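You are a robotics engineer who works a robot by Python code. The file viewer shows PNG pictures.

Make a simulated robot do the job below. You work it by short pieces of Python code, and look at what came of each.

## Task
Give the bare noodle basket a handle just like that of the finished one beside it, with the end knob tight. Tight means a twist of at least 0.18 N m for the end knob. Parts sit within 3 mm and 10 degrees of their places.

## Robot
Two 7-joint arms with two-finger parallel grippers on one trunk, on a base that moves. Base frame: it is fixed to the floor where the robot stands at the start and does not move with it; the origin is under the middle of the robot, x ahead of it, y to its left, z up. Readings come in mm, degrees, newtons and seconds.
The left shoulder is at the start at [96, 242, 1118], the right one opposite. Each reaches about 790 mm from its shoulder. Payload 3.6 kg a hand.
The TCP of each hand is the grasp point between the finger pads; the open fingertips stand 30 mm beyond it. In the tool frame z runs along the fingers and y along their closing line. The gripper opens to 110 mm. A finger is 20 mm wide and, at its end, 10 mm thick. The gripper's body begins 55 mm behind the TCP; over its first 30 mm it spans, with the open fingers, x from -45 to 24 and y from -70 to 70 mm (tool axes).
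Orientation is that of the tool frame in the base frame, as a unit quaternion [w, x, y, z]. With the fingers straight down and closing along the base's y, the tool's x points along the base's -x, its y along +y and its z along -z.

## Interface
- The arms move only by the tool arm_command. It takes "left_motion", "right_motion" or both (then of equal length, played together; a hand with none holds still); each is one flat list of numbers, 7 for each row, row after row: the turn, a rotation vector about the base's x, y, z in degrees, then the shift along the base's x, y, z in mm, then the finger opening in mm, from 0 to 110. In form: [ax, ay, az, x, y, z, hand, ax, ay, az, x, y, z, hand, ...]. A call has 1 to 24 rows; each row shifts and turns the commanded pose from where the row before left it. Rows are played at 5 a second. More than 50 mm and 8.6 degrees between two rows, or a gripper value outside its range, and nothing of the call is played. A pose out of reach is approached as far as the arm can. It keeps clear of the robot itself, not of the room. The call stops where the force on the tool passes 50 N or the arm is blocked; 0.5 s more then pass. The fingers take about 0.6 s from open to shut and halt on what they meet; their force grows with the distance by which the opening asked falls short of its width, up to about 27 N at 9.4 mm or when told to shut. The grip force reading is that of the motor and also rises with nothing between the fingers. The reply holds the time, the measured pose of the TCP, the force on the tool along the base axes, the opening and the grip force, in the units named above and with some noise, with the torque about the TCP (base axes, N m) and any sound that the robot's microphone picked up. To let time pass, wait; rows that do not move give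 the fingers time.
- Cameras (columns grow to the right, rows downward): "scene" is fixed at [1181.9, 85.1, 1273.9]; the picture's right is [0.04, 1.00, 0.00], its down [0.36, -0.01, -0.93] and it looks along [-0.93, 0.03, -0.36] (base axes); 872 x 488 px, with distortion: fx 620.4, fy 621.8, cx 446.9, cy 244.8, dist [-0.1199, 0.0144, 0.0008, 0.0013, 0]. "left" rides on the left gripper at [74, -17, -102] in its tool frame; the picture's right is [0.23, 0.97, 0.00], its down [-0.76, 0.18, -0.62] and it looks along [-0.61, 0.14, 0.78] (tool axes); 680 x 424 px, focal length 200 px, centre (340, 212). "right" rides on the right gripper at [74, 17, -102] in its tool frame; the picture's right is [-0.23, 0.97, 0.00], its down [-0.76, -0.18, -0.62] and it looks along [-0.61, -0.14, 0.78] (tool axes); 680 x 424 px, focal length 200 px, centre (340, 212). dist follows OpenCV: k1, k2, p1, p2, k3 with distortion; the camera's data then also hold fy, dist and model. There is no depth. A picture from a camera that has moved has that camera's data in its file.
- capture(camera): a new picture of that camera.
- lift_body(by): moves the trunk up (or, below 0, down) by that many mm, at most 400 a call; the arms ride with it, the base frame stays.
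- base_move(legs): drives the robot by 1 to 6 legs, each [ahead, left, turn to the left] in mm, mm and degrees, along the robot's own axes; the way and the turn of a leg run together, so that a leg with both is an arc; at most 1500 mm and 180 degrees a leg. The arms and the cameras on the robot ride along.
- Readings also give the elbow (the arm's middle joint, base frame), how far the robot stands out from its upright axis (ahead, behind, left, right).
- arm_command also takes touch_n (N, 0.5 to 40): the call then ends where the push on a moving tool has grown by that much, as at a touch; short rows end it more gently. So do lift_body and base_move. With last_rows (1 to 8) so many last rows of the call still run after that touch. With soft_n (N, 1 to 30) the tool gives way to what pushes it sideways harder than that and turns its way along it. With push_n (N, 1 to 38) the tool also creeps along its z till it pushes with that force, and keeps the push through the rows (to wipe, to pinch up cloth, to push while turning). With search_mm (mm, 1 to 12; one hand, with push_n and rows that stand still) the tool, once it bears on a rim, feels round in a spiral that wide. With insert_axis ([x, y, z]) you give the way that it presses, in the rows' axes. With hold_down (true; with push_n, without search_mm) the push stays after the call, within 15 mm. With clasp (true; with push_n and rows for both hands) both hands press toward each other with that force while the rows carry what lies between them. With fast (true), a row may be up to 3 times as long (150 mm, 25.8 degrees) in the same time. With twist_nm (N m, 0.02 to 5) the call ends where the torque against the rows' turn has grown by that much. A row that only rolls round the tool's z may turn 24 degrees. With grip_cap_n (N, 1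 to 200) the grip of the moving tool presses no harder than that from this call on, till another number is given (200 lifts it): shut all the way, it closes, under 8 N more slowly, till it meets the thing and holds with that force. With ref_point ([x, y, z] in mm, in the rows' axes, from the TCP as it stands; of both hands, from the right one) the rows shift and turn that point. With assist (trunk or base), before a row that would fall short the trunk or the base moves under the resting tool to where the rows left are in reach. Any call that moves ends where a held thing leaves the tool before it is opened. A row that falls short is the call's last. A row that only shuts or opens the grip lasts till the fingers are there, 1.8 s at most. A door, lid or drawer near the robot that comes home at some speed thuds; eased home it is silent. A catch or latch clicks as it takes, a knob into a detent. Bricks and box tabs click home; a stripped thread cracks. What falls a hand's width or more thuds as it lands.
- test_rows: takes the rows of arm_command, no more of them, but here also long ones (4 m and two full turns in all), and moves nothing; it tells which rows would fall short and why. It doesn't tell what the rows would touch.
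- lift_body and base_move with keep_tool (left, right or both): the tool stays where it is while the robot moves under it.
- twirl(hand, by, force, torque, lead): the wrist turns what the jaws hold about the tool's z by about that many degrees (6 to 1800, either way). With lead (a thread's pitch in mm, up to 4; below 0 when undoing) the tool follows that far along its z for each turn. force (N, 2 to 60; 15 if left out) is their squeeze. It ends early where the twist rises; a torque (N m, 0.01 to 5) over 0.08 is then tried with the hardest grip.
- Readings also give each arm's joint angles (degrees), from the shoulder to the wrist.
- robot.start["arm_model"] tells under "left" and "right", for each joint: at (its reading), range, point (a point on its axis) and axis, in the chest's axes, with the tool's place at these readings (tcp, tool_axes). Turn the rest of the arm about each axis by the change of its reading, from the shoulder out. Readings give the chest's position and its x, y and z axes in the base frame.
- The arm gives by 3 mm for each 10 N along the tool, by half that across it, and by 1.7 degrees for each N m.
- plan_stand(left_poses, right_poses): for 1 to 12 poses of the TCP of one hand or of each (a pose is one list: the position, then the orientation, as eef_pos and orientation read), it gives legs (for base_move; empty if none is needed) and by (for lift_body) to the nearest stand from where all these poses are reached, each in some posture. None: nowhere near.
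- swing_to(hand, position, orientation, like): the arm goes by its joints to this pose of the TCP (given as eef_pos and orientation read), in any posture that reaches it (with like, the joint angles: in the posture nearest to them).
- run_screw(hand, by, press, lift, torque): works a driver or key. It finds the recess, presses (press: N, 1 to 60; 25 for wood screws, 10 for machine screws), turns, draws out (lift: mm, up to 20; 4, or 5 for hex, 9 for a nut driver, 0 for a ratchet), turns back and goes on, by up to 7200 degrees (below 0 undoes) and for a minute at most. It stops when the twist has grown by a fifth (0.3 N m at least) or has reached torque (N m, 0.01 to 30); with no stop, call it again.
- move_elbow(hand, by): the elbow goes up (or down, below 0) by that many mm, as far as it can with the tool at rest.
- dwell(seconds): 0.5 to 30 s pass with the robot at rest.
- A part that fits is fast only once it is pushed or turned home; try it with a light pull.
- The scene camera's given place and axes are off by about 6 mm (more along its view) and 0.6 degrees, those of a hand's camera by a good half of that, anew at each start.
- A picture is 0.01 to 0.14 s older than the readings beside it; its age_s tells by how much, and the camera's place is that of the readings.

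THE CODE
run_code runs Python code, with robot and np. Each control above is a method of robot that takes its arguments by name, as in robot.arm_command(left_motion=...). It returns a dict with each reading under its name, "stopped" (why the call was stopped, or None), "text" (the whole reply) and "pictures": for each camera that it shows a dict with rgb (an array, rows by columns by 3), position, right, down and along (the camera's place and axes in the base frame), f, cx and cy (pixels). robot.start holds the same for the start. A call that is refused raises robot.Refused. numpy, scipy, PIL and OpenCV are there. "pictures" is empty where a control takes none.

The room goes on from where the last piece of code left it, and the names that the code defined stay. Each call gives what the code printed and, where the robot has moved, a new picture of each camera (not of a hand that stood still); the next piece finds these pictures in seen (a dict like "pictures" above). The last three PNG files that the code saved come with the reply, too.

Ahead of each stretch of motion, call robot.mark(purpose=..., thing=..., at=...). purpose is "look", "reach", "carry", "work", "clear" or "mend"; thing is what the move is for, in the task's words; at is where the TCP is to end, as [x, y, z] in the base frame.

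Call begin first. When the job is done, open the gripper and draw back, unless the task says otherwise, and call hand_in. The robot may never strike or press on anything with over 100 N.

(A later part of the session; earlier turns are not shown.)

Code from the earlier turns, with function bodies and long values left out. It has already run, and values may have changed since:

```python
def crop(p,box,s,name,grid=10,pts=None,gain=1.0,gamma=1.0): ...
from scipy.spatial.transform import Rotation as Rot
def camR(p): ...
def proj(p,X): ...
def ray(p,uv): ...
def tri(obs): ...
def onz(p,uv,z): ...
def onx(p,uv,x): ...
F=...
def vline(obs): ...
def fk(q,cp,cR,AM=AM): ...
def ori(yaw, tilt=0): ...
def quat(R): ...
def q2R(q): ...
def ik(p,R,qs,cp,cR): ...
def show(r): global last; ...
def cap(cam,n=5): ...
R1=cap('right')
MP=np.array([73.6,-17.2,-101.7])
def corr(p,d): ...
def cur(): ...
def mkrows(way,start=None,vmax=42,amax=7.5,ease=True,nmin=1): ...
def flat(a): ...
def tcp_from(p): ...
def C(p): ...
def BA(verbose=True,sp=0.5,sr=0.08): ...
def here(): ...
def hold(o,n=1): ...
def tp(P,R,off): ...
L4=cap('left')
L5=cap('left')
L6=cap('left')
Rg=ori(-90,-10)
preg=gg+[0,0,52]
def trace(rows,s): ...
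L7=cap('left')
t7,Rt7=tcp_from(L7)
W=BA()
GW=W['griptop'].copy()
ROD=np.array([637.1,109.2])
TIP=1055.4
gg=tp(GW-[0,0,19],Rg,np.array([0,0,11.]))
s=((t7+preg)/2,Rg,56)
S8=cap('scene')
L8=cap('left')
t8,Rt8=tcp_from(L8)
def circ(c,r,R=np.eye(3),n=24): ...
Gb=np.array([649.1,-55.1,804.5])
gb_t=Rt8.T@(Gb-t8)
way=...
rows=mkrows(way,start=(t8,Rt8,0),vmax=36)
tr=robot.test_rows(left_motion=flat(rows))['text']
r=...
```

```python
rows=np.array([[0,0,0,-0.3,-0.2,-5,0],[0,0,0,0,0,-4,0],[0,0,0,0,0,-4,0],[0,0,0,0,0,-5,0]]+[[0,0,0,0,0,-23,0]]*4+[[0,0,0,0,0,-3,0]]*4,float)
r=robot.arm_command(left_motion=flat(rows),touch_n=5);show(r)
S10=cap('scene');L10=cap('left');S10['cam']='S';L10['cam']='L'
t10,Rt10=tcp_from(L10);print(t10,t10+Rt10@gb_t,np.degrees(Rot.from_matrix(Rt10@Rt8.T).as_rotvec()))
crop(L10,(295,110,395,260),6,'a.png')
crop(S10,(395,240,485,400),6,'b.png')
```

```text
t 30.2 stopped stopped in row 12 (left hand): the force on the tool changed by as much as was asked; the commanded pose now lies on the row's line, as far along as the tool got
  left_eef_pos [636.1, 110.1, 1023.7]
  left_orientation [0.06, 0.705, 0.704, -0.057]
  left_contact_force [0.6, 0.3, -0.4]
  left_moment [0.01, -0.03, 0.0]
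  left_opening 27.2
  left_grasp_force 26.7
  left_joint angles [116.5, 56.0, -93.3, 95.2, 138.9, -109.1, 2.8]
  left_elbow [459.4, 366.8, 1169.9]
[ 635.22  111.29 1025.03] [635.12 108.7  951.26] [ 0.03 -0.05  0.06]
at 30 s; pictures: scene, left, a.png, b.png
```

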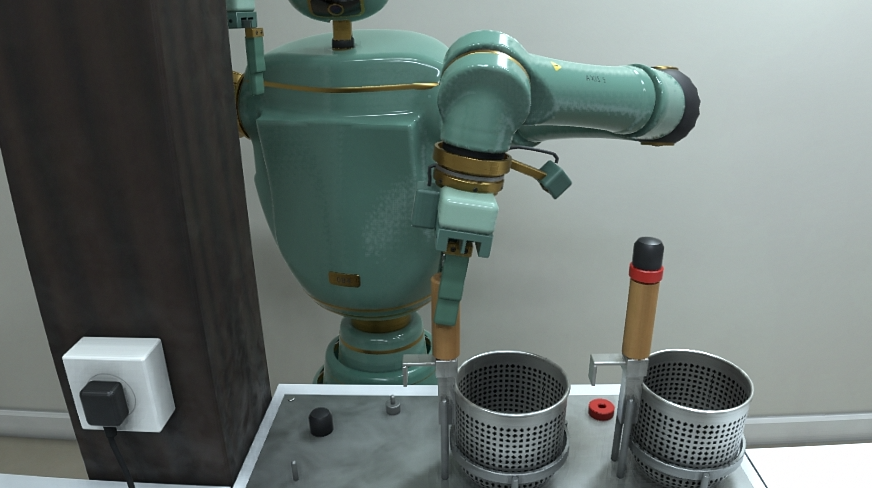

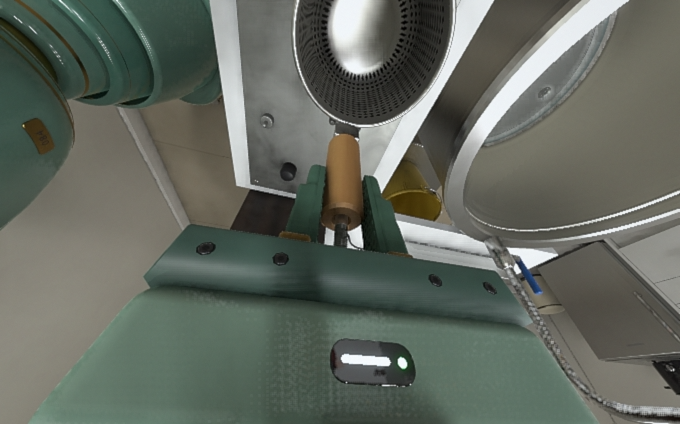

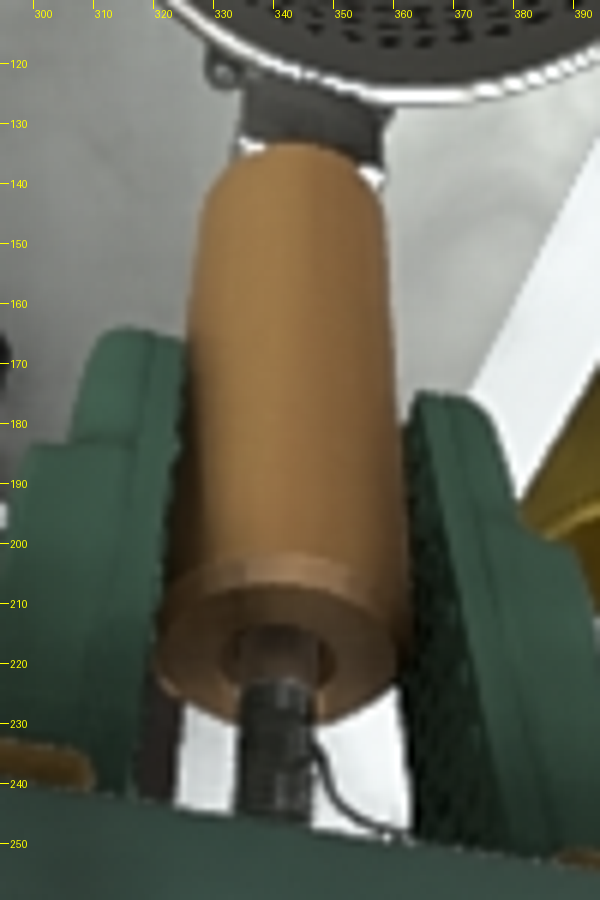

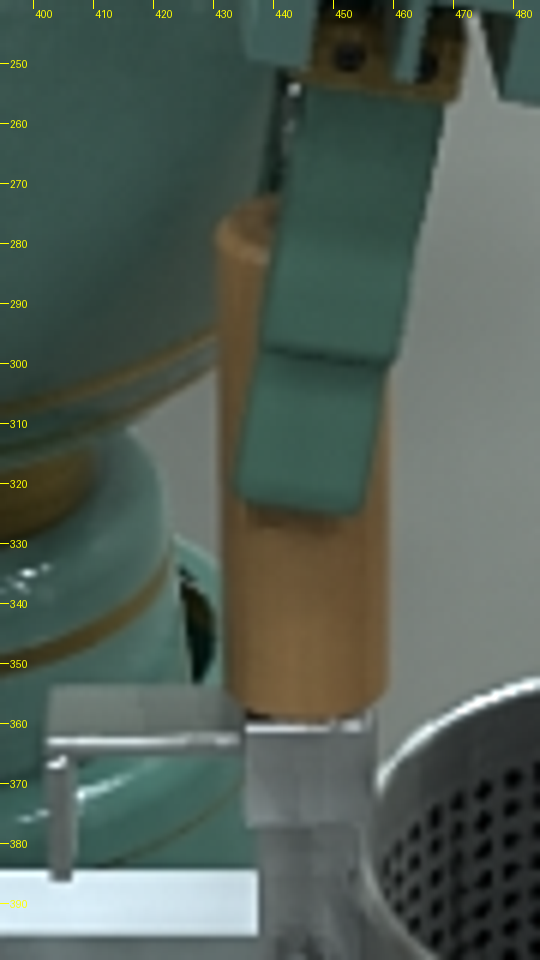

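```python
def boxpts(x,y,z,st=6):
    g=[np.linspace(a,b,max(2,int((b-a)/st)+1)) for a,b in (x,y,z)]
    return np.stack(np.meshgrid(*g),-1).reshape(-1,3)
def handpts(o):
    h=o/2
    P=[boxpts((-10,10),(h,h+14),(-55,30)),boxpts((-10,10),(-h-14,-h),(-55,30)),boxpts((-24,24),(-max(60,h+15),max(60,h+15)),(-105,-55)),boxpts((-45,-24),(-19,19),(-95,-55)),boxpts((60,100),(-38,2),(-130,-90)),boxpts((30,70),(-20,0),(-130,-112))]
    for z,r in [(-110,36),(-130,36),(-150,38),(-170,46),(-190,52),(-210,52)]: P.append(circ([0,0,z],r))
    return np.vstack(P)
OB={'bare':((640,178),62,918),'fin':((647,367),62,918),'finhandle':((644.4,298),17,1071),'finhook':((643,265),17,949),'rod':((637,109),15,1056),'hook':((637,77),17,949),'blue':((543,231),17,817)}
def clear(p,R,o,skip=()):
    Q=handpts(o)@R.T+p;out={}
    for k,(c,r,z) in OB.items():
        if k in skip: continue
        dr=np.linalg.norm(Q[:,:2]-c,axis=1)-r;dz=Q[:,2]-z
        out[k]=round(float(np.min(np.where((dr<0)&(dz<0),np.maximum(dr,dz),np.hypot(np.maximum(dr,0),np.maximum(dz,0))))),0)
    dx=np.maximum(np.maximum(483-Q[:,0],Q[:,0]-658),0);dy=np.maximum(Q[:,1]+121+(Q[:,0]-485)*0.042,0)
    out['pillar']=round(float(np.hypot(dx,dy).min()));out['plate']=round(float(Q[:,2].min()-804.4),1)
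    return out
RW=W['red'].copy()
for yaw,tl in [(-90,15),(-90,22),(-105,10),(-105,15),(-115,10),(-120,0),(15,-10)]:
    R=ori(yaw,tl);zt=806.2+10*np.sin(np.radians(abs(tl)));p=tp([*RW[:2],zt],R,np.array([0,0,30.]))
    print(yaw,tl,p,clear(p,R,50))
```

```text
-90 15 [546.99 294.39 837.77] {'bare': 15.0, 'fin': 13.0, 'finhandle': 20.0, 'finhook': 19.0, 'rod': 93.0, 'hook': 137.0, 'blue': 44.0, 'pillar': 313, 'plate': 1.8}
-90 22 [546.99 290.92 837.76] {'bare': 3.0, 'fin': 21.0, 'finhandle': 21.0, 'finhook': 19.0, 'rod': 72.0, 'hook': 113.0, 'blue': 42.0, 'pillar': 288, 'plate': 1.8}
-105 10 [545.64 297.13 837.48] {'bare': 19.0, 'fin': 20.0, 'finhandle': 20.0, 'finhook': 25.0, 'rod': 117.0, 'hook': 153.0, 'blue': 41.0, 'pillar': 334, 'plate': 1.8}
-105 15 [544.98 294.66 837.77] {'bare': 13.0, 'fin': 27.0, 'finhandle': 23.0, 'finhook': 25.0, 'rod': 104.0, 'hook': 144.0, 'blue': 40.0, 'pillar': 315, 'plate': 1.8}
-115 10 [544.78 297.44 837.48] {'bare': 20.0, 'fin': 25.0, 'finhandle': 24.0, 'finhook': 26.0, 'rod': 122.0, 'hook': 150.0, 'blue': 37.0, 'pillar': 336, 'plate': 1.8}
-120 0 [546.99 302.16 836.2 ] {'bare': 29.0, 'fin': 8.0, 'finhandle': 17.0, 'finhook': 25.0, 'rod': 136.0, 'hook': 164.0, 'blue': 37.0, 'pillar': 374, 'plate': 1.8}
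15 -10 [541.95 300.81 837.48] {'bare': 35.0, 'fin': 24.0, 'finhandle': 47.0, 'finhook': 51.0, 'rod': 137.0, 'hook': 165.0, 'blue': 14.0, 'pillar': 354, 'plate': 1.8}
at 30 s; pictures: none, as the robot has not moved
```

```python
Rr=ori(-108,10)
rg=tp([*RW[:2],808.0],Rr,np.array([0,0,30.]));prer=rg+[0,0,42]
s=(np.array([636.3,111.2,1024.3]),Rt10,54)
way=[(np.array([634,145,1062.]),ori(-91,-7),54),(np.array([580,205,1065.]),ori(-98,0),54),(np.array([546,280,965.]),ori(-106,8),54),(prer,Rr,54)]
rows=mkrows(way,start=s,vmax=38)
for p,R in trace(rows,s): print(p,clear(p,R,54))
print(robot.test_rows(left_motion=flat(rows))['text'])
```

```text
[ 635.97  122.8  1042.42] {'bare': 93.0, 'fin': 201.0, 'finhandle': 64.0, 'finhook': 137.0, 'rod': 11.0, 'hook': 69.0, 'blue': 218.0, 'pillar': 213, 'plate': 206.7}
[ 634.66  138.91 1059.82] {'bare': 111.0, 'fin': 195.0, 'finhandle': 72.0, 'finhook': 132.0, 'rod': 14.0, 'hook': 90.0, 'blue': 227.0, 'pillar': 228, 'plate': 224.3}
[ 626.24  159.72 1063.32] {'bare': 114.0, 'fin': 181.0, 'finhandle': 74.0, 'finhook': 118.0, 'rod': 25.0, 'hook': 101.0, 'blue': 223.0, 'pillar': 247, 'plate': 228.1}
[ 599.39  184.73 1064.64] {'bare': 116.0, 'fin': 164.0, 'finhandle': 81.0, 'finhook': 103.0, 'rod': 46.0, 'hook': 115.0, 'blue': 218.0, 'pillar': 267, 'plate': 229.8}
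[ 577.45  209.35 1064.53] {'bare': 116.0, 'fin': 150.0, 'finhandle': 71.0, 'finhook': 94.0, 'rod': 72.0, 'hook': 133.0, 'blue': 218.0, 'pillar': 281, 'plate': 230.0}
[ 564.02  233.94 1047.84] {'bare': 99.0, 'fin': 125.0, 'finhandle': 52.0, 'finhook': 75.0, 'rod': 88.0, 'hook': 145.0, 'blue': 200.0, 'pillar': 297, 'plate': 212.9}
[ 553.12  257.02 1015.46] {'bare': 69.0, 'fin': 89.0, 'finhandle': 29.0, 'finhook': 48.0, 'rod': 97.0, 'hook': 157.0, 'blue': 168.0, 'pillar': 312, 'plate': 180.2}
[546.91 274.49 979.89] {'bare': 47.0, 'fin': 56.0, 'finhandle': 25.0, 'finhook': 37.0, 'rod': 109.0, 'hook': 163.0, 'blue': 134.0, 'pillar': 321, 'plate': 144.5}
[545.8  284.58 950.27] {'bare': 44.0, 'fin': 37.0, 'finhandle': 23.0, 'finhook': 41.0, 'rod': 114.0, 'hook': 158.0, 'blue': 107.0, 'pillar': 327, 'plate': 114.7}
[545.53 291.59 922.72] {'bare': 47.0, 'fin': 32.0, 'finhandle': 21.0, 'finhook': 38.0, 'rod': 120.0, 'hook': 157.0, 'blue': 84.0, 'pillar': 332, 'plate': 87.1}
[545.41 295.66 898.39] {'bare': 37.0, 'fin': 29.0, 'finhandle': 21.0, 'finhook': 26.0, 'rod': 122.0, 'hook': 156.0, 'blue': 65.0, 'pillar': 334, 'plate': 62.7}
[545.38 297.2  879.54] {'bare': 25.0, 'fin': 27.0, 'finhandle': 21.0, 'finhook': 26.0, 'rod': 121.0, 'hook': 154.0, 'blue': 53.0, 'pillar': 334, 'plate': 43.9}
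every row is in reach
at 30 s; pictures: scene
```

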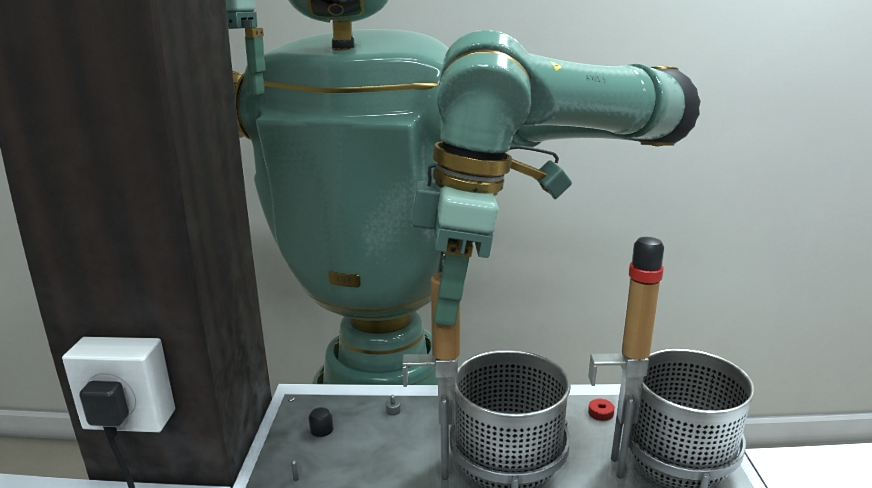

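```python
way=[(np.array([634,145,1062.]),ori(-91,-7),54),(np.array([572,205,1060.]),ori(-99,0),54),(np.array([538,278,965.]),ori(-106,8),54),(prer,Rr,54)]
rows=mkrows(way,start=s,vmax=38)
robot.mark(purpose='clear',thing='wooden grip of the handle',at=[634,145,1062])
r=robot.arm_command(left_motion=flat(np.vstack([hold(54),rows[:2]])));print(r['stopped'],r['left_contact_force'])
if r['stopped'] is None:
    robot.mark(purpose='reach',thing='red ring',at=rg.round(1).tolist())
    r=robot.arm_command(left_motion=flat(rows[2:]))
show(r)
S11=cap('scene');L11=cap('left');S11['cam']='S';L11['cam']='L'
t11,Rt11=tcp_from(L11);print(t11,prer,np.degrees(Rot.from_matrix(Rt11@Rr.T).as_rotvec()))
crop(L11,(280,120,400,230),8,'a.png',pts=proj(C(L11),np.vstack([[RW],circ(RW,16)])))
crop(S11,(395,240,485,400),6,'b.png')
```

```text
None [-0.4, -0.4, 0.5]
t 34.0 stopped None
  left_eef_pos [542.4, 296.7, 879.1]
  left_orientation [-0.05, 0.805, 0.587, 0.071]
  left_contact_force [-0.7, -0.2, 0.1]
  left_moment [0.01, 0.01, 0.03]
  left_opening 54.1
  left_grasp_force 0.1
  left_joint angles [105.1, 86.6, -103.7, 121.6, 109.4, -104.7, -20.6]
  left_elbow [340.4, 476.1, 1114.3]
[543.63 296.27 880.01] [545.38 297.2  879.54] [-0.24 -0.01  0.1 ]
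at 34 s; pictures: scene, left, a.png, b.png
```

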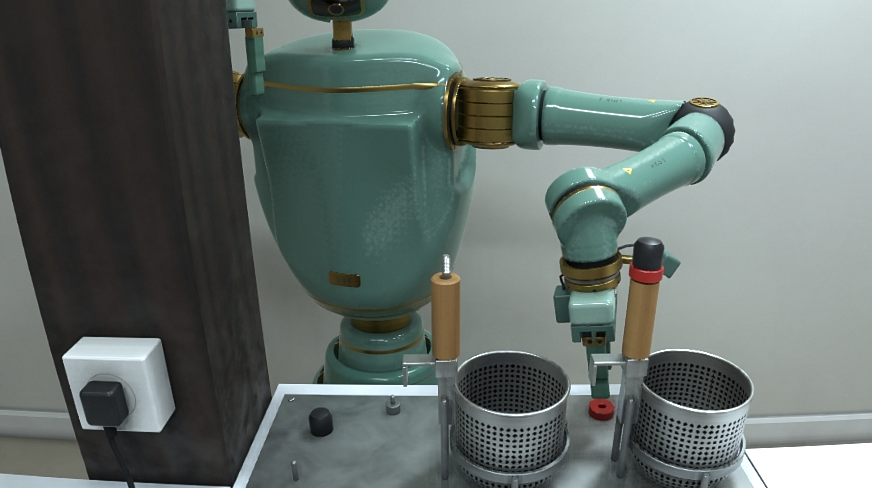

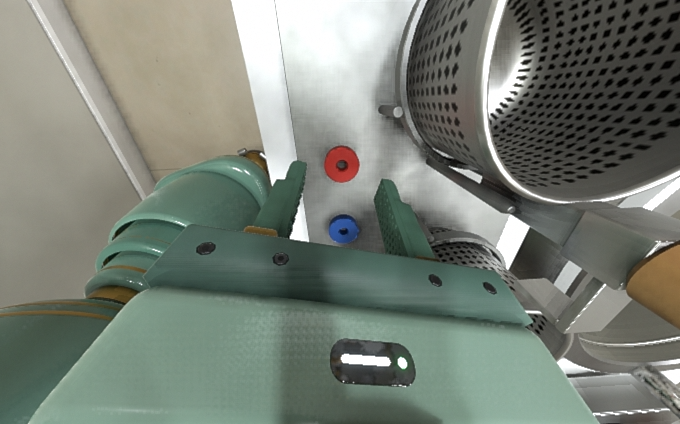

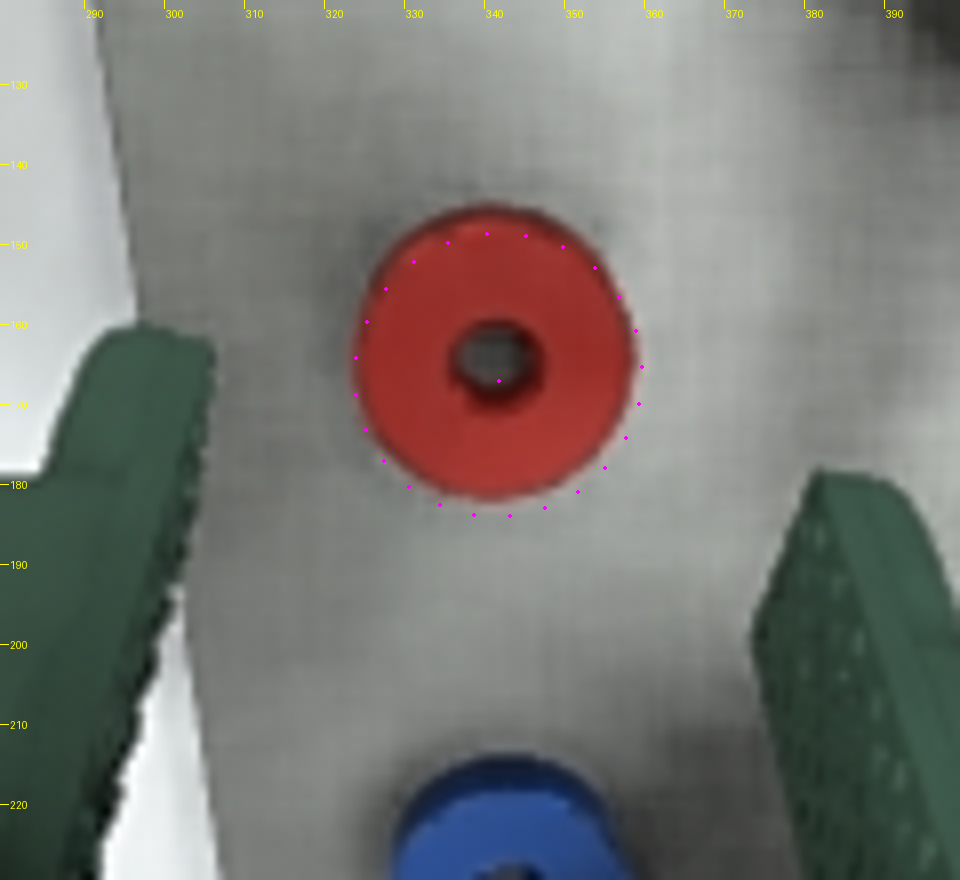

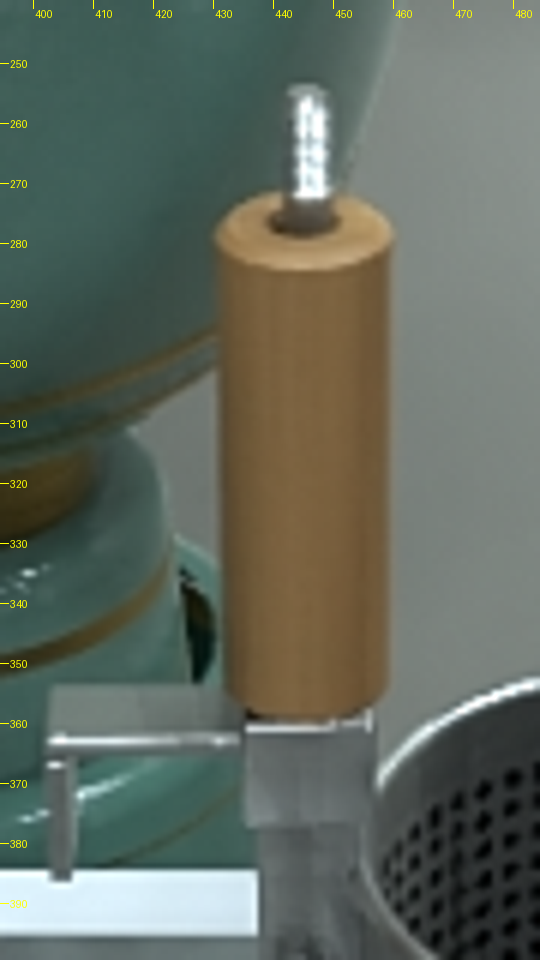

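```python
rw=onz(C(L11),(341.4,165.3),816.1);print(rw,RW)
rg=tp([*rw[:2],808.2],Rr,np.array([0,0,30.]))
s=(t11,Rt11,54)
rows=mkrows([(rg,Rr,46)],start=s,vmax=14)
print(rg,len(rows))
robot.mark(purpose='reach',thing='red ring',at=rg.round(1).tolist())
r=robot.arm_command(left_motion=flat(np.vstack([rows,hold(0)])),touch_n=6);show(r)
S12=cap('scene');L12=cap('left');S12['cam']='S';L12['cam']='L'
t12,Rt12=tcp_from(L12);print(t12,rg,np.degrees(Rot.from_matrix(Rt12@Rr.T).as_rotvec()))
crop(L12,(290,130,400,230),9,'a.png',pts=proj(C(L12),np.vstack([[rw],circ(rw,16)])))
crop(S12,(565,365,640,430),12,'b.png')
```

```text
[546.71 303.85 816.1 ] [546.99 302.16 816.07]
[545.1  298.9  837.74] 4
t 36.7 stopped None
  left_eef_pos [545.5, 298.9, 838.1]
  left_orientation [-0.054, 0.807, 0.583, 0.072]
  left_contact_force [0.5, -0.9, 0.8]
  left_moment [-0.02, -0.03, 0.0]
  left_opening 30.8
  left_grasp_force 26.9
  left_joint angles [99.5, 84.7, -105.9, 118.8, 101.3, -95.9, -24.0]
  left_elbow [347.7, 469.5, 1110.3]
[546.03 299.26 839.01] [545.1  298.9  837.74] [ 0.16  0.12 -0.35]
at 37 s; pictures: scene, left, a.png, b.png
```

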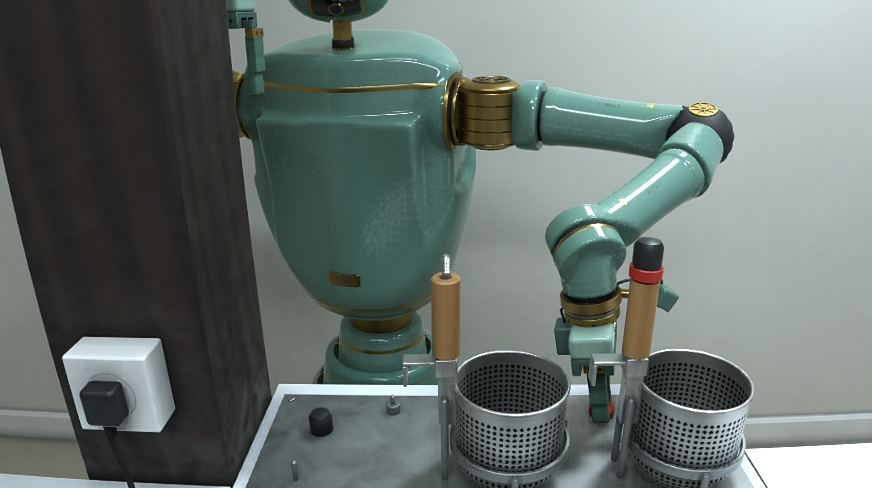

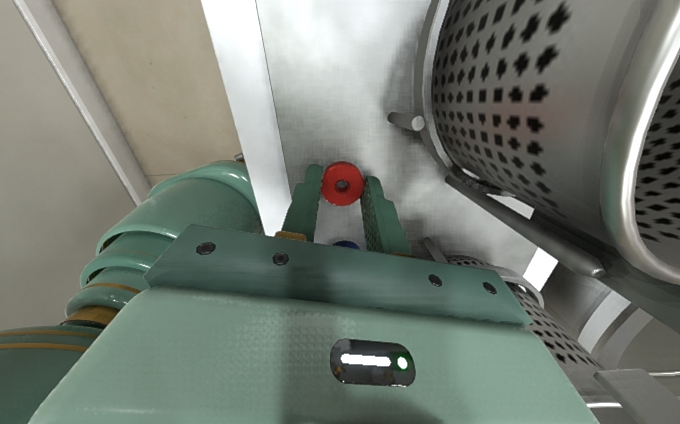

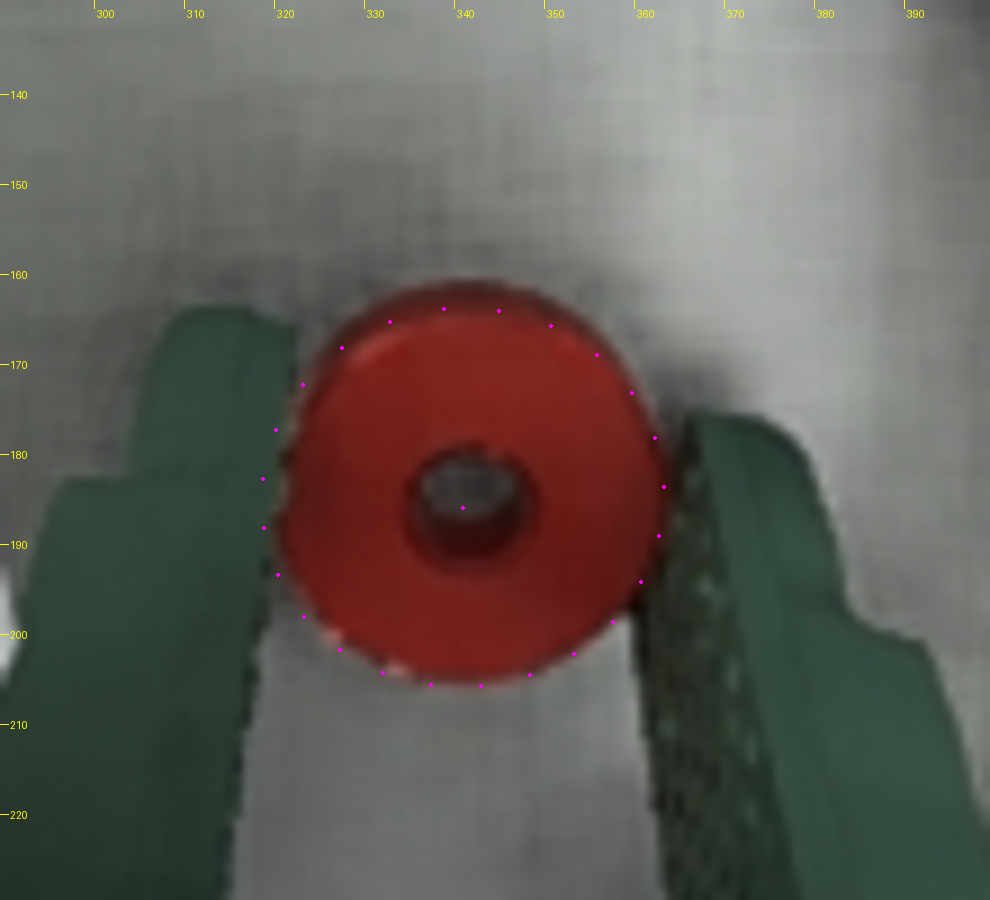

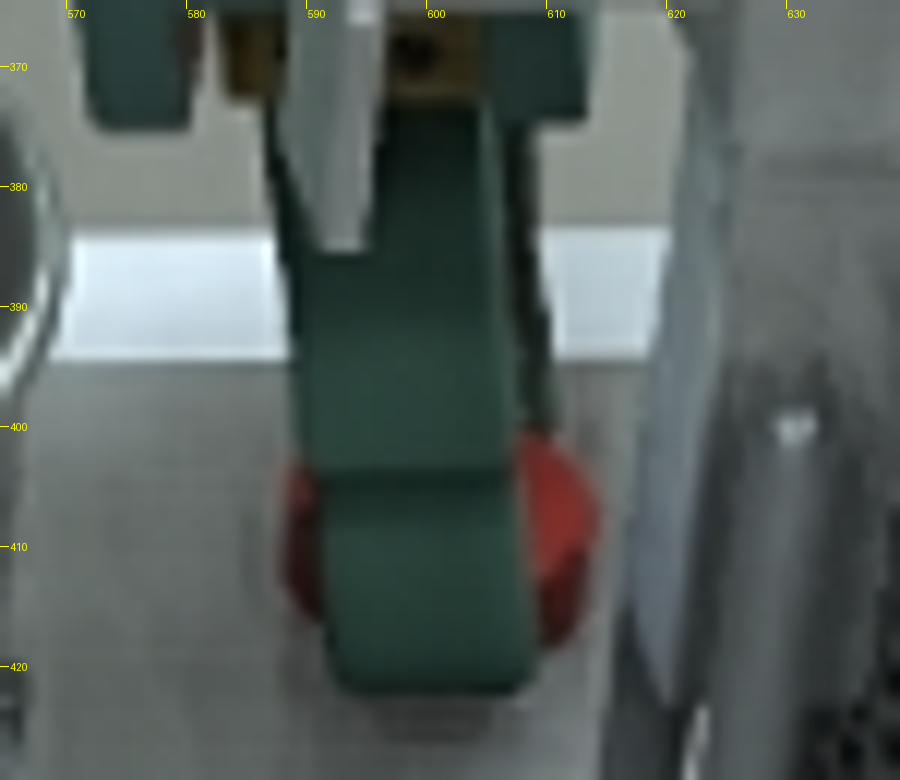

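```python
rt=onz(C(L12),(341.9,186.2),816.3);rt_t=Rt12.T@(rt-t12);rb_t=Rt12.T@(rt-[0,0,11.8]-t12);print(rt,rt_t,rb_t)
def Rz(a): return Rot.from_euler('z',a,degrees=True).as_matrix()
Rr2=Rz(18.3)@Rt12
rb=rt-[0,0,11.8]
way=[(tp(rb+[-2,-2,60],Rt12,rb_t),Rt12,0),(tp([542,275,965],Rz(3)@Rt12,rb_t),Rz(3)@Rt12,0),(tp([575,195,1062],Rz(11)@Rt12,rb_t),Rz(11)@Rt12,0),(tp([620,130,1076],Rr2,rb_t),Rr2,0),(tp([636,108.5,1066],Rr2,rb_t),Rr2,0)]
rows=mkrows(way,start=(t12,Rt12,0),vmax=36)
for p,R in trace(rows,(t12,Rt12)): print(p+R@rb_t,clear(p,R,31))
tr=robot.test_rows(left_motion=flat(rows))['text'];print(tr)
ok=min(min(v for k,v in clear(p,R,31).items() if k not in('plate','rod')) for p,R in trace(rows,(t12,Rt12)))>15
if tr.startswith('every row') and ok:
    robot.mark(purpose='carry',thing='red ring',at=tp([636,108.5,1032],Rr2,rb_t).round(1).tolist())
    r=robot.arm_command(left_motion=flat(rows));show(r)
    S13=cap('scene');L13=cap('left');S13['cam']='S';L13['cam']='L'
    t13,Rt13=tcp_from(L13);rb13=t13+Rt13@rb_t;print(t13,rb13,np.degrees(Rot.from_matrix(Rt13@Rr2.T).as_rotvec()))
    rodpts=[[*ROD,z] for z in (1032,1044,1055.4)]
    crop(L13,(300,115,385,215),10,'a.png',pts=proj(C(L13),np.vstack([rodpts,[rb13,t13+Rt13@rt_t]])))
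    crop(S13,(410,205,485,300),10,'b.png',pts=proj(C(S13),np.vstack([rodpts,circ(rb13,15.5)])))
```

```text
[547.33 303.66 816.3 ] [ 0.52 -0.09 23.16] [-1.55 -0.06 34.78]
[546.74 303.45 821.99] {'bare': 22.0, 'fin': 22.0, 'finhandle': 21.0, 'finhook': 26.0, 'rod': 120.0, 'hook': 153.0, 'blue': 45.0, 'pillar': 336, 'plate': 20.7}
[545.98 302.67 844.65] {'bare': 26.0, 'fin': 30.0, 'finhandle': 22.0, 'finhook': 27.0, 'rod': 122.0, 'hook': 155.0, 'blue': 53.0, 'pillar': 335, 'plate': 43.4}
[545.08 301.14 871.42] {'bare': 44.0, 'fin': 34.0, 'finhandle': 23.0, 'finhook': 30.0, 'rod': 123.0, 'hook': 158.0, 'blue': 71.0, 'pillar': 333, 'plate': 70.2}
[543.84 295.99 902.13] {'bare': 59.0, 'fin': 38.0, 'finhandle': 25.0, 'finhook': 51.0, 'rod': 119.0, 'hook': 159.0, 'blue': 95.0, 'pillar': 328, 'plate': 100.9}
[542.59 286.51 934.9 ] {'bare': 58.0, 'fin': 51.0, 'finhandle': 29.0, 'finhook': 56.0, 'rod': 112.0, 'hook': 162.0, 'blue': 124.0, 'pillar': 318, 'plate': 133.6}
[542.   274.35 966.52] {'bare': 69.0, 'fin': 78.0, 'finhandle': 35.0, 'finhook': 59.0, 'rod': 105.0, 'hook': 169.0, 'blue': 153.0, 'pillar': 306, 'plate': 165.3}
[545.81 257.48 998.66] {'bare': 89.0, 'fin': 109.0, 'finhandle': 46.0, 'finhook': 75.0, 'rod': 95.0, 'hook': 169.0, 'blue': 185.0, 'pillar': 289, 'plate': 197.4}
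[ 555.11  235.05 1029.8 ] {'bare': 115.0, 'fin': 142.0, 'finhandle': 65.0, 'finhook': 98.0, 'rod': 89.0, 'hook': 160.0, 'blue': 216.0, 'pillar': 267, 'plate': 228.5}
[ 567.13  210.44 1053.34] {'bare': 138.0, 'fin': 172.0, 'finhandle': 77.0, 'finhook': 121.0, 'rod': 82.0, 'hook': 154.0, 'blue': 240.0, 'pillar': 243, 'plate': 252.1}
[ 579.77  186.48 1065.06] {'bare': 150.0, 'fin': 192.0, 'finhandle': 93.0, 'finhook': 137.0, 'rod': 58.0, 'hook': 146.0, 'blue': 254.0, 'pillar': 219, 'plate': 263.8}
[ 596.65  161.64 1072.06] {'bare': 157.0, 'fin': 210.0, 'finhandle': 112.0, 'finhook': 152.0, 'rod': 34.0, 'hook': 139.0, 'blue': 266.0, 'pillar': 195, 'plate': 270.8}
[ 613.39  139.06 1075.61] {'bare': 161.0, 'fin': 227.0, 'finhandle': 132.0, 'finhook': 166.0, 'rod': 23.0, 'hook': 135.0, 'blue': 275.0, 'pillar': 173, 'plate': 274.3}
[ 626.31  121.41 1073.88] {'bare': 159.0, 'fin': 237.0, 'finhandle': 149.0, 'finhook': 175.0, 'rod': 21.0, 'hook': 129.0, 'blue': 281.0, 'pillar': 156, 'plate': 272.6}
[ 636.   108.5 1066. ] {'bare': 152.0, 'fin': 242.0, 'finhandle': 162.0, 'finhook': 179.0, 'rod': 13.0, 'hook': 121.0, 'blue': 279.0, 'pillar': 143, 'plate': 264.7}
every row is in reach
t 40.0 stopped None
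  left_eef_pos [634.9, 101.3, 1098.8]
  left_orientation [-0.062, 0.702, 0.707, 0.063]
  left_contact_force [0.0, -0.1, -0.2]
  left_moment [0.01, -0.01, -0.02]
  left_opening 30.8
  left_grasp_force 27.0
  left_joint angles [132.8, 41.1, -106.5, 84.9, 155.9, -132.9, 17.9]
  left_elbow [467.0, 299.9, 1239.5]
[ 635.25  102.89 1098.74] [ 635.27  107.39 1064.22] [-0.14 -0.32  0.29]
at 40 s; pictures: scene, left, a.png, b.png
```

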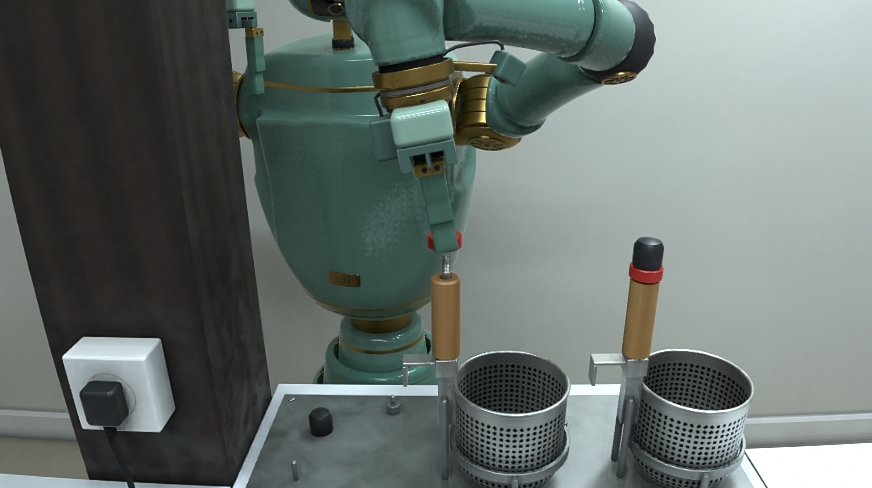

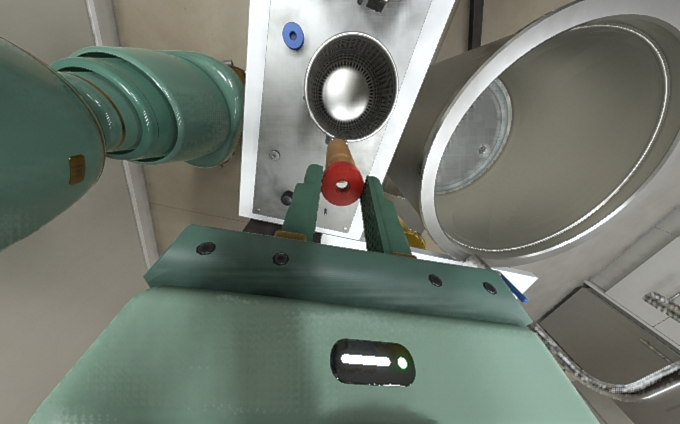

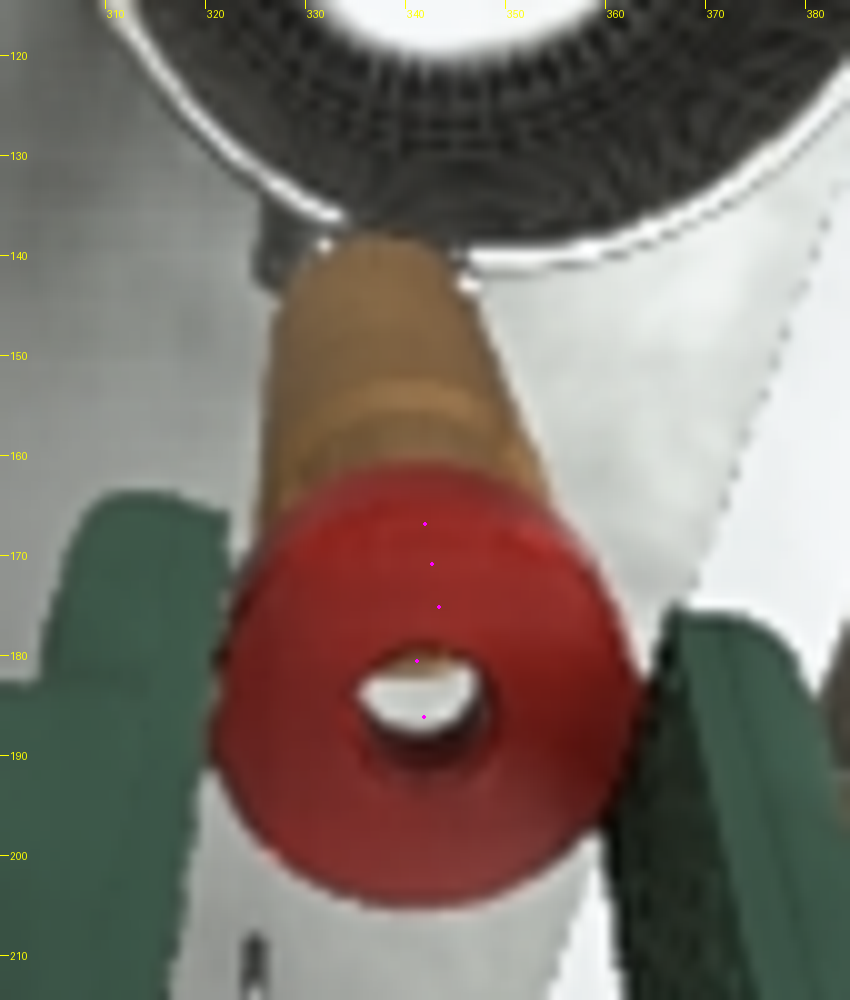

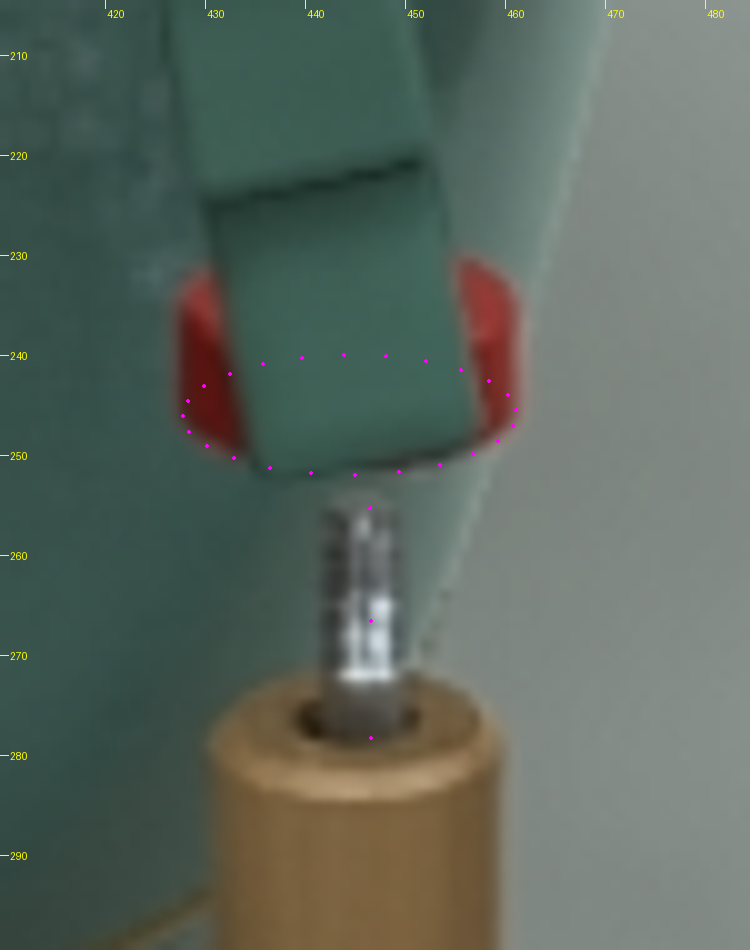

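```python
print(onz(C(L13),(340,167.4),1031))
rows=np.array([[0,0,0,0,1.0,-4,0],[0,0,0,0,0,-3,0],[0,0,0,0,0,-3,0],[0,0,0,0,0,-4,0]]+[[0,0,0,0,0,-5,0]]*3+[[0,0,0,0,0,-2.5,0]]*4,float)
r=robot.arm_command(left_motion=flat(rows),touch_n=4);show(r)
S14=cap('scene');L14=cap('left');S14['cam']='S';L14['cam']='L'
t14,Rt14=tcp_from(L14);rb14=t14+Rt14@rb_t;print(t14,rb14,np.degrees(Rot.from_matrix(Rt14@Rr2.T).as_rotvec()))
crop(L14,(300,125,385,225),10,'a.png')
crop(S14,(410,225,485,320),10,'b.png')
```

```text
[ 635.53  108.11 1031.  ]
t 42.6 stopped stopped in row 10 (left hand): the force on the tool changed by as much as was asked; the commanded pose now lies on the row's line, as far along as the tool got
  left_eef_pos [635.4, 103.8, 1066.7]
  left_orientation [-0.063, 0.702, 0.707, 0.062]
  left_contact_force [-0.4, -0.3, 1.8]
  left_moment [0.04, 0.01, 0.01]
  left_opening 30.8
  left_grasp_force 26.3
  left_joint angles [128.8, 42.8, -105.3, 87.8, 150.6, -129.2, 17.1]
  left_elbow [474.2, 306.1, 1224.7]
[ 636.63  104.09 1067.91] [ 636.57  108.65 1033.4 ] [-0.05 -0.18  0.36]
at 43 s; pictures: scene, left, a.png, b.png
```

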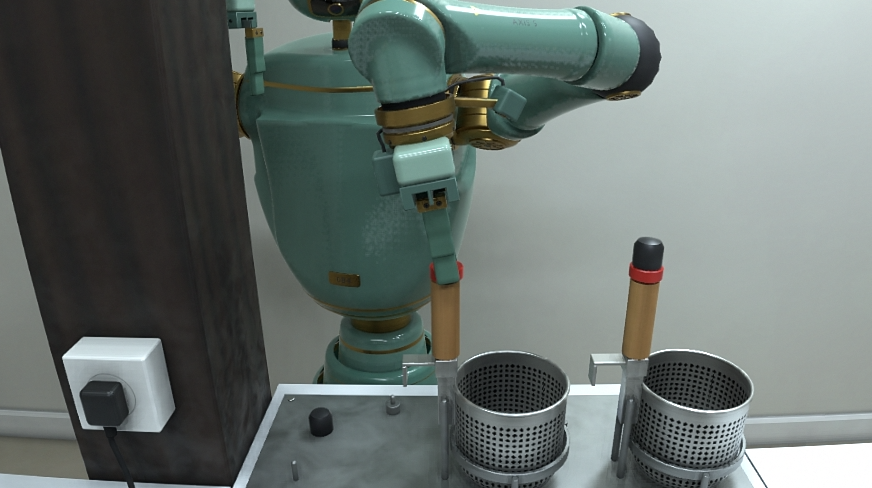

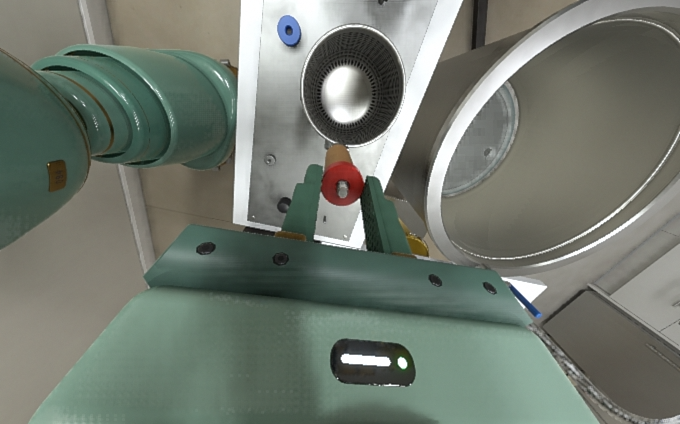

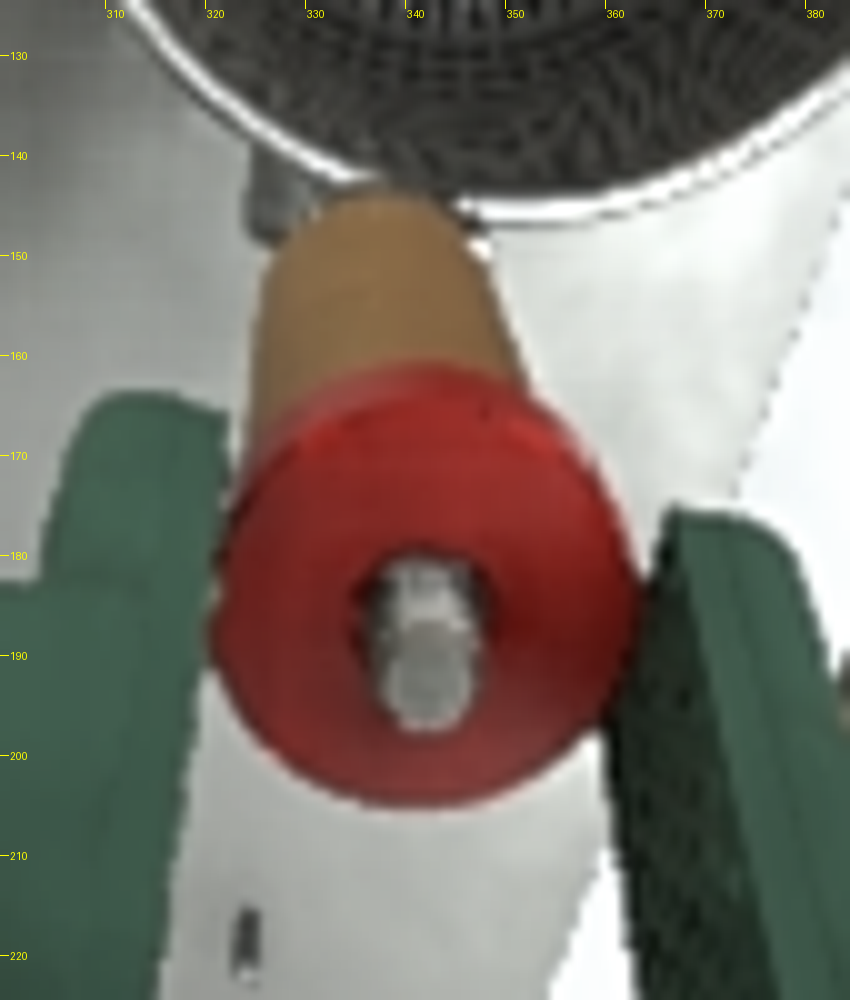

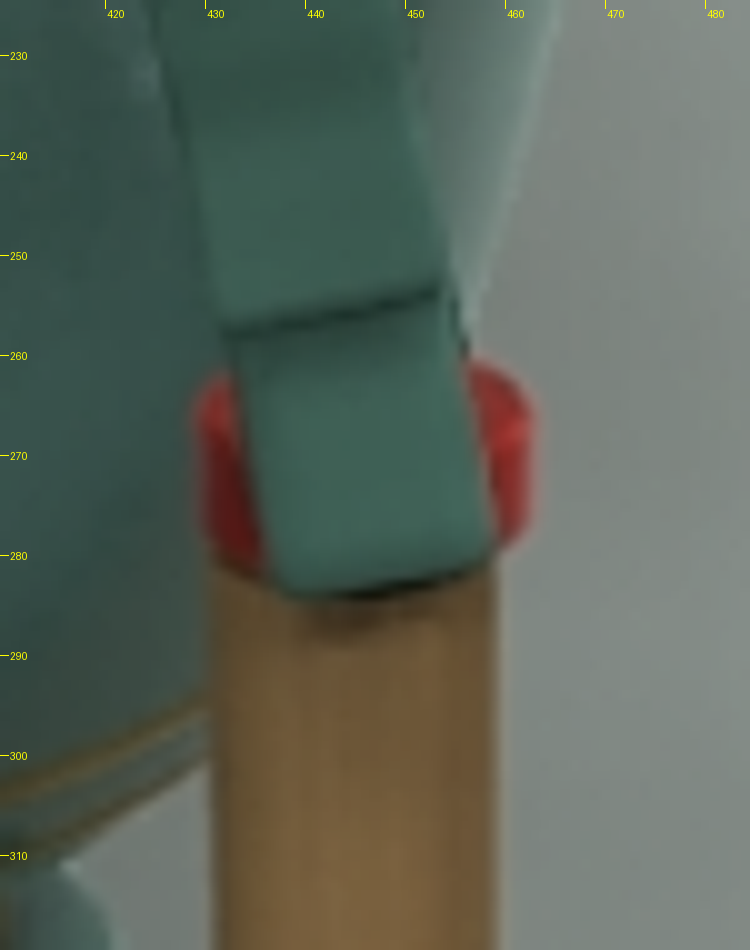

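```python
tip14=onz(C(L14),(342,192.2),TIP);print('tip',tip14)
OB['rod']=((636,108.7),16,1056)
KW=W['knobtop'].copy();Rk=ori(-90,0)
kg=np.array([KW[0],KW[1],810.5+30]);prek=kg+[0,0,40]
s=(np.array([636.0,104.0,1067.4]),Rt14,52)
way=[(np.array([635,72,1085.]),ori(-90,9),52),(np.array([590,5,1050.]),ori(-90,4),52),(np.array([567,-34,950.]),ori(-90,0),52),(prek,Rk,52)]
rows=mkrows(way,start=s,vmax=38)
for p,R in trace(rows,s): print(p,clear(p,R,52))
print(clear(kg,Rk,52))
print(robot.test_rows(left_motion=flat(rows))['text'])
crop(L6,(365,200,455,285),12,'a.png')
```

```text
tip [ 636.2   108.26 1055.4 ]
[ 635.68   86.56 1080.2 ] {'bare': 135.0, 'fin': 244.0, 'finhandle': 159.0, 'finhook': 180.0, 'rod': 11.0, 'hook': 100.0, 'blue': 265.0, 'pillar': 128, 'plate': 244.6}
[ 633.42   63.91 1084.34] {'bare': 144.0, 'fin': 266.0, 'finhandle': 176.0, 'finhook': 201.0, 'rod': 22.0, 'hook': 105.0, 'blue': 279.0, 'pillar': 109, 'plate': 248.8}
[ 616.73   36.56 1074.45] {'bare': 144.0, 'fin': 285.0, 'finhandle': 189.0, 'finhook': 220.0, 'rod': 43.0, 'hook': 97.0, 'blue': 283.0, 'pillar': 87, 'plate': 239.1}
[ 594.03   10.55 1055.66] {'bare': 143.0, 'fin': 302.0, 'finhandle': 201.0, 'finhook': 238.0, 'rod': 70.0, 'hook': 86.0, 'blue': 284.0, 'pillar': 68, 'plate': 220.6}
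[ 582.     -8.11 1030.82] {'bare': 141.0, 'fin': 306.0, 'finhandle': 210.0, 'finhook': 246.0, 'rod': 81.0, 'hook': 78.0, 'blue': 280.0, 'pillar': 54, 'plate': 195.9}
[572.87 -23.4  995.23] {'bare': 139.0, 'fin': 294.0, 'finhandle': 218.0, 'finhook': 232.0, 'rod': 63.0, 'hook': 78.0, 'blue': 271.0, 'pillar': 43, 'plate': 160.6}
[567.61 -32.76 958.49] {'bare': 142.0, 'fin': 281.0, 'finhandle': 226.0, 'finhook': 219.0, 'rod': 63.0, 'hook': 87.0, 'blue': 262.0, 'pillar': 39, 'plate': 124.0}
[565.88 -36.53 927.17] {'bare': 123.0, 'fin': 271.0, 'finhandle': 230.0, 'finhook': 209.0, 'rod': 66.0, 'hook': 80.0, 'blue': 250.0, 'pillar': 36, 'plate': 92.8}
[565.   -38.56 900.39] {'bare': 105.0, 'fin': 264.0, 'finhandle': 232.0, 'finhook': 205.0, 'rod': 68.0, 'hook': 69.0, 'blue': 231.0, 'pillar': 34, 'plate': 66.0}
[564.79 -39.07 880.5 ] {'bare': 92.0, 'fin': 260.0, 'finhandle': 232.0, 'finhook': 202.0, 'rod': 68.0, 'hook': 59.0, 'blue': 217.0, 'pillar': 33, 'plate': 46.1}
{'bare': 77.0, 'fin': 255.0, 'finhandle': 232.0, 'finhook': 201.0, 'rod': 68.0, 'hook': 55.0, 'blue': 191.0, 'pillar': 33, 'plate': 6.1}
every row is in reach
at 43 s; pictures: scene, a.png
```

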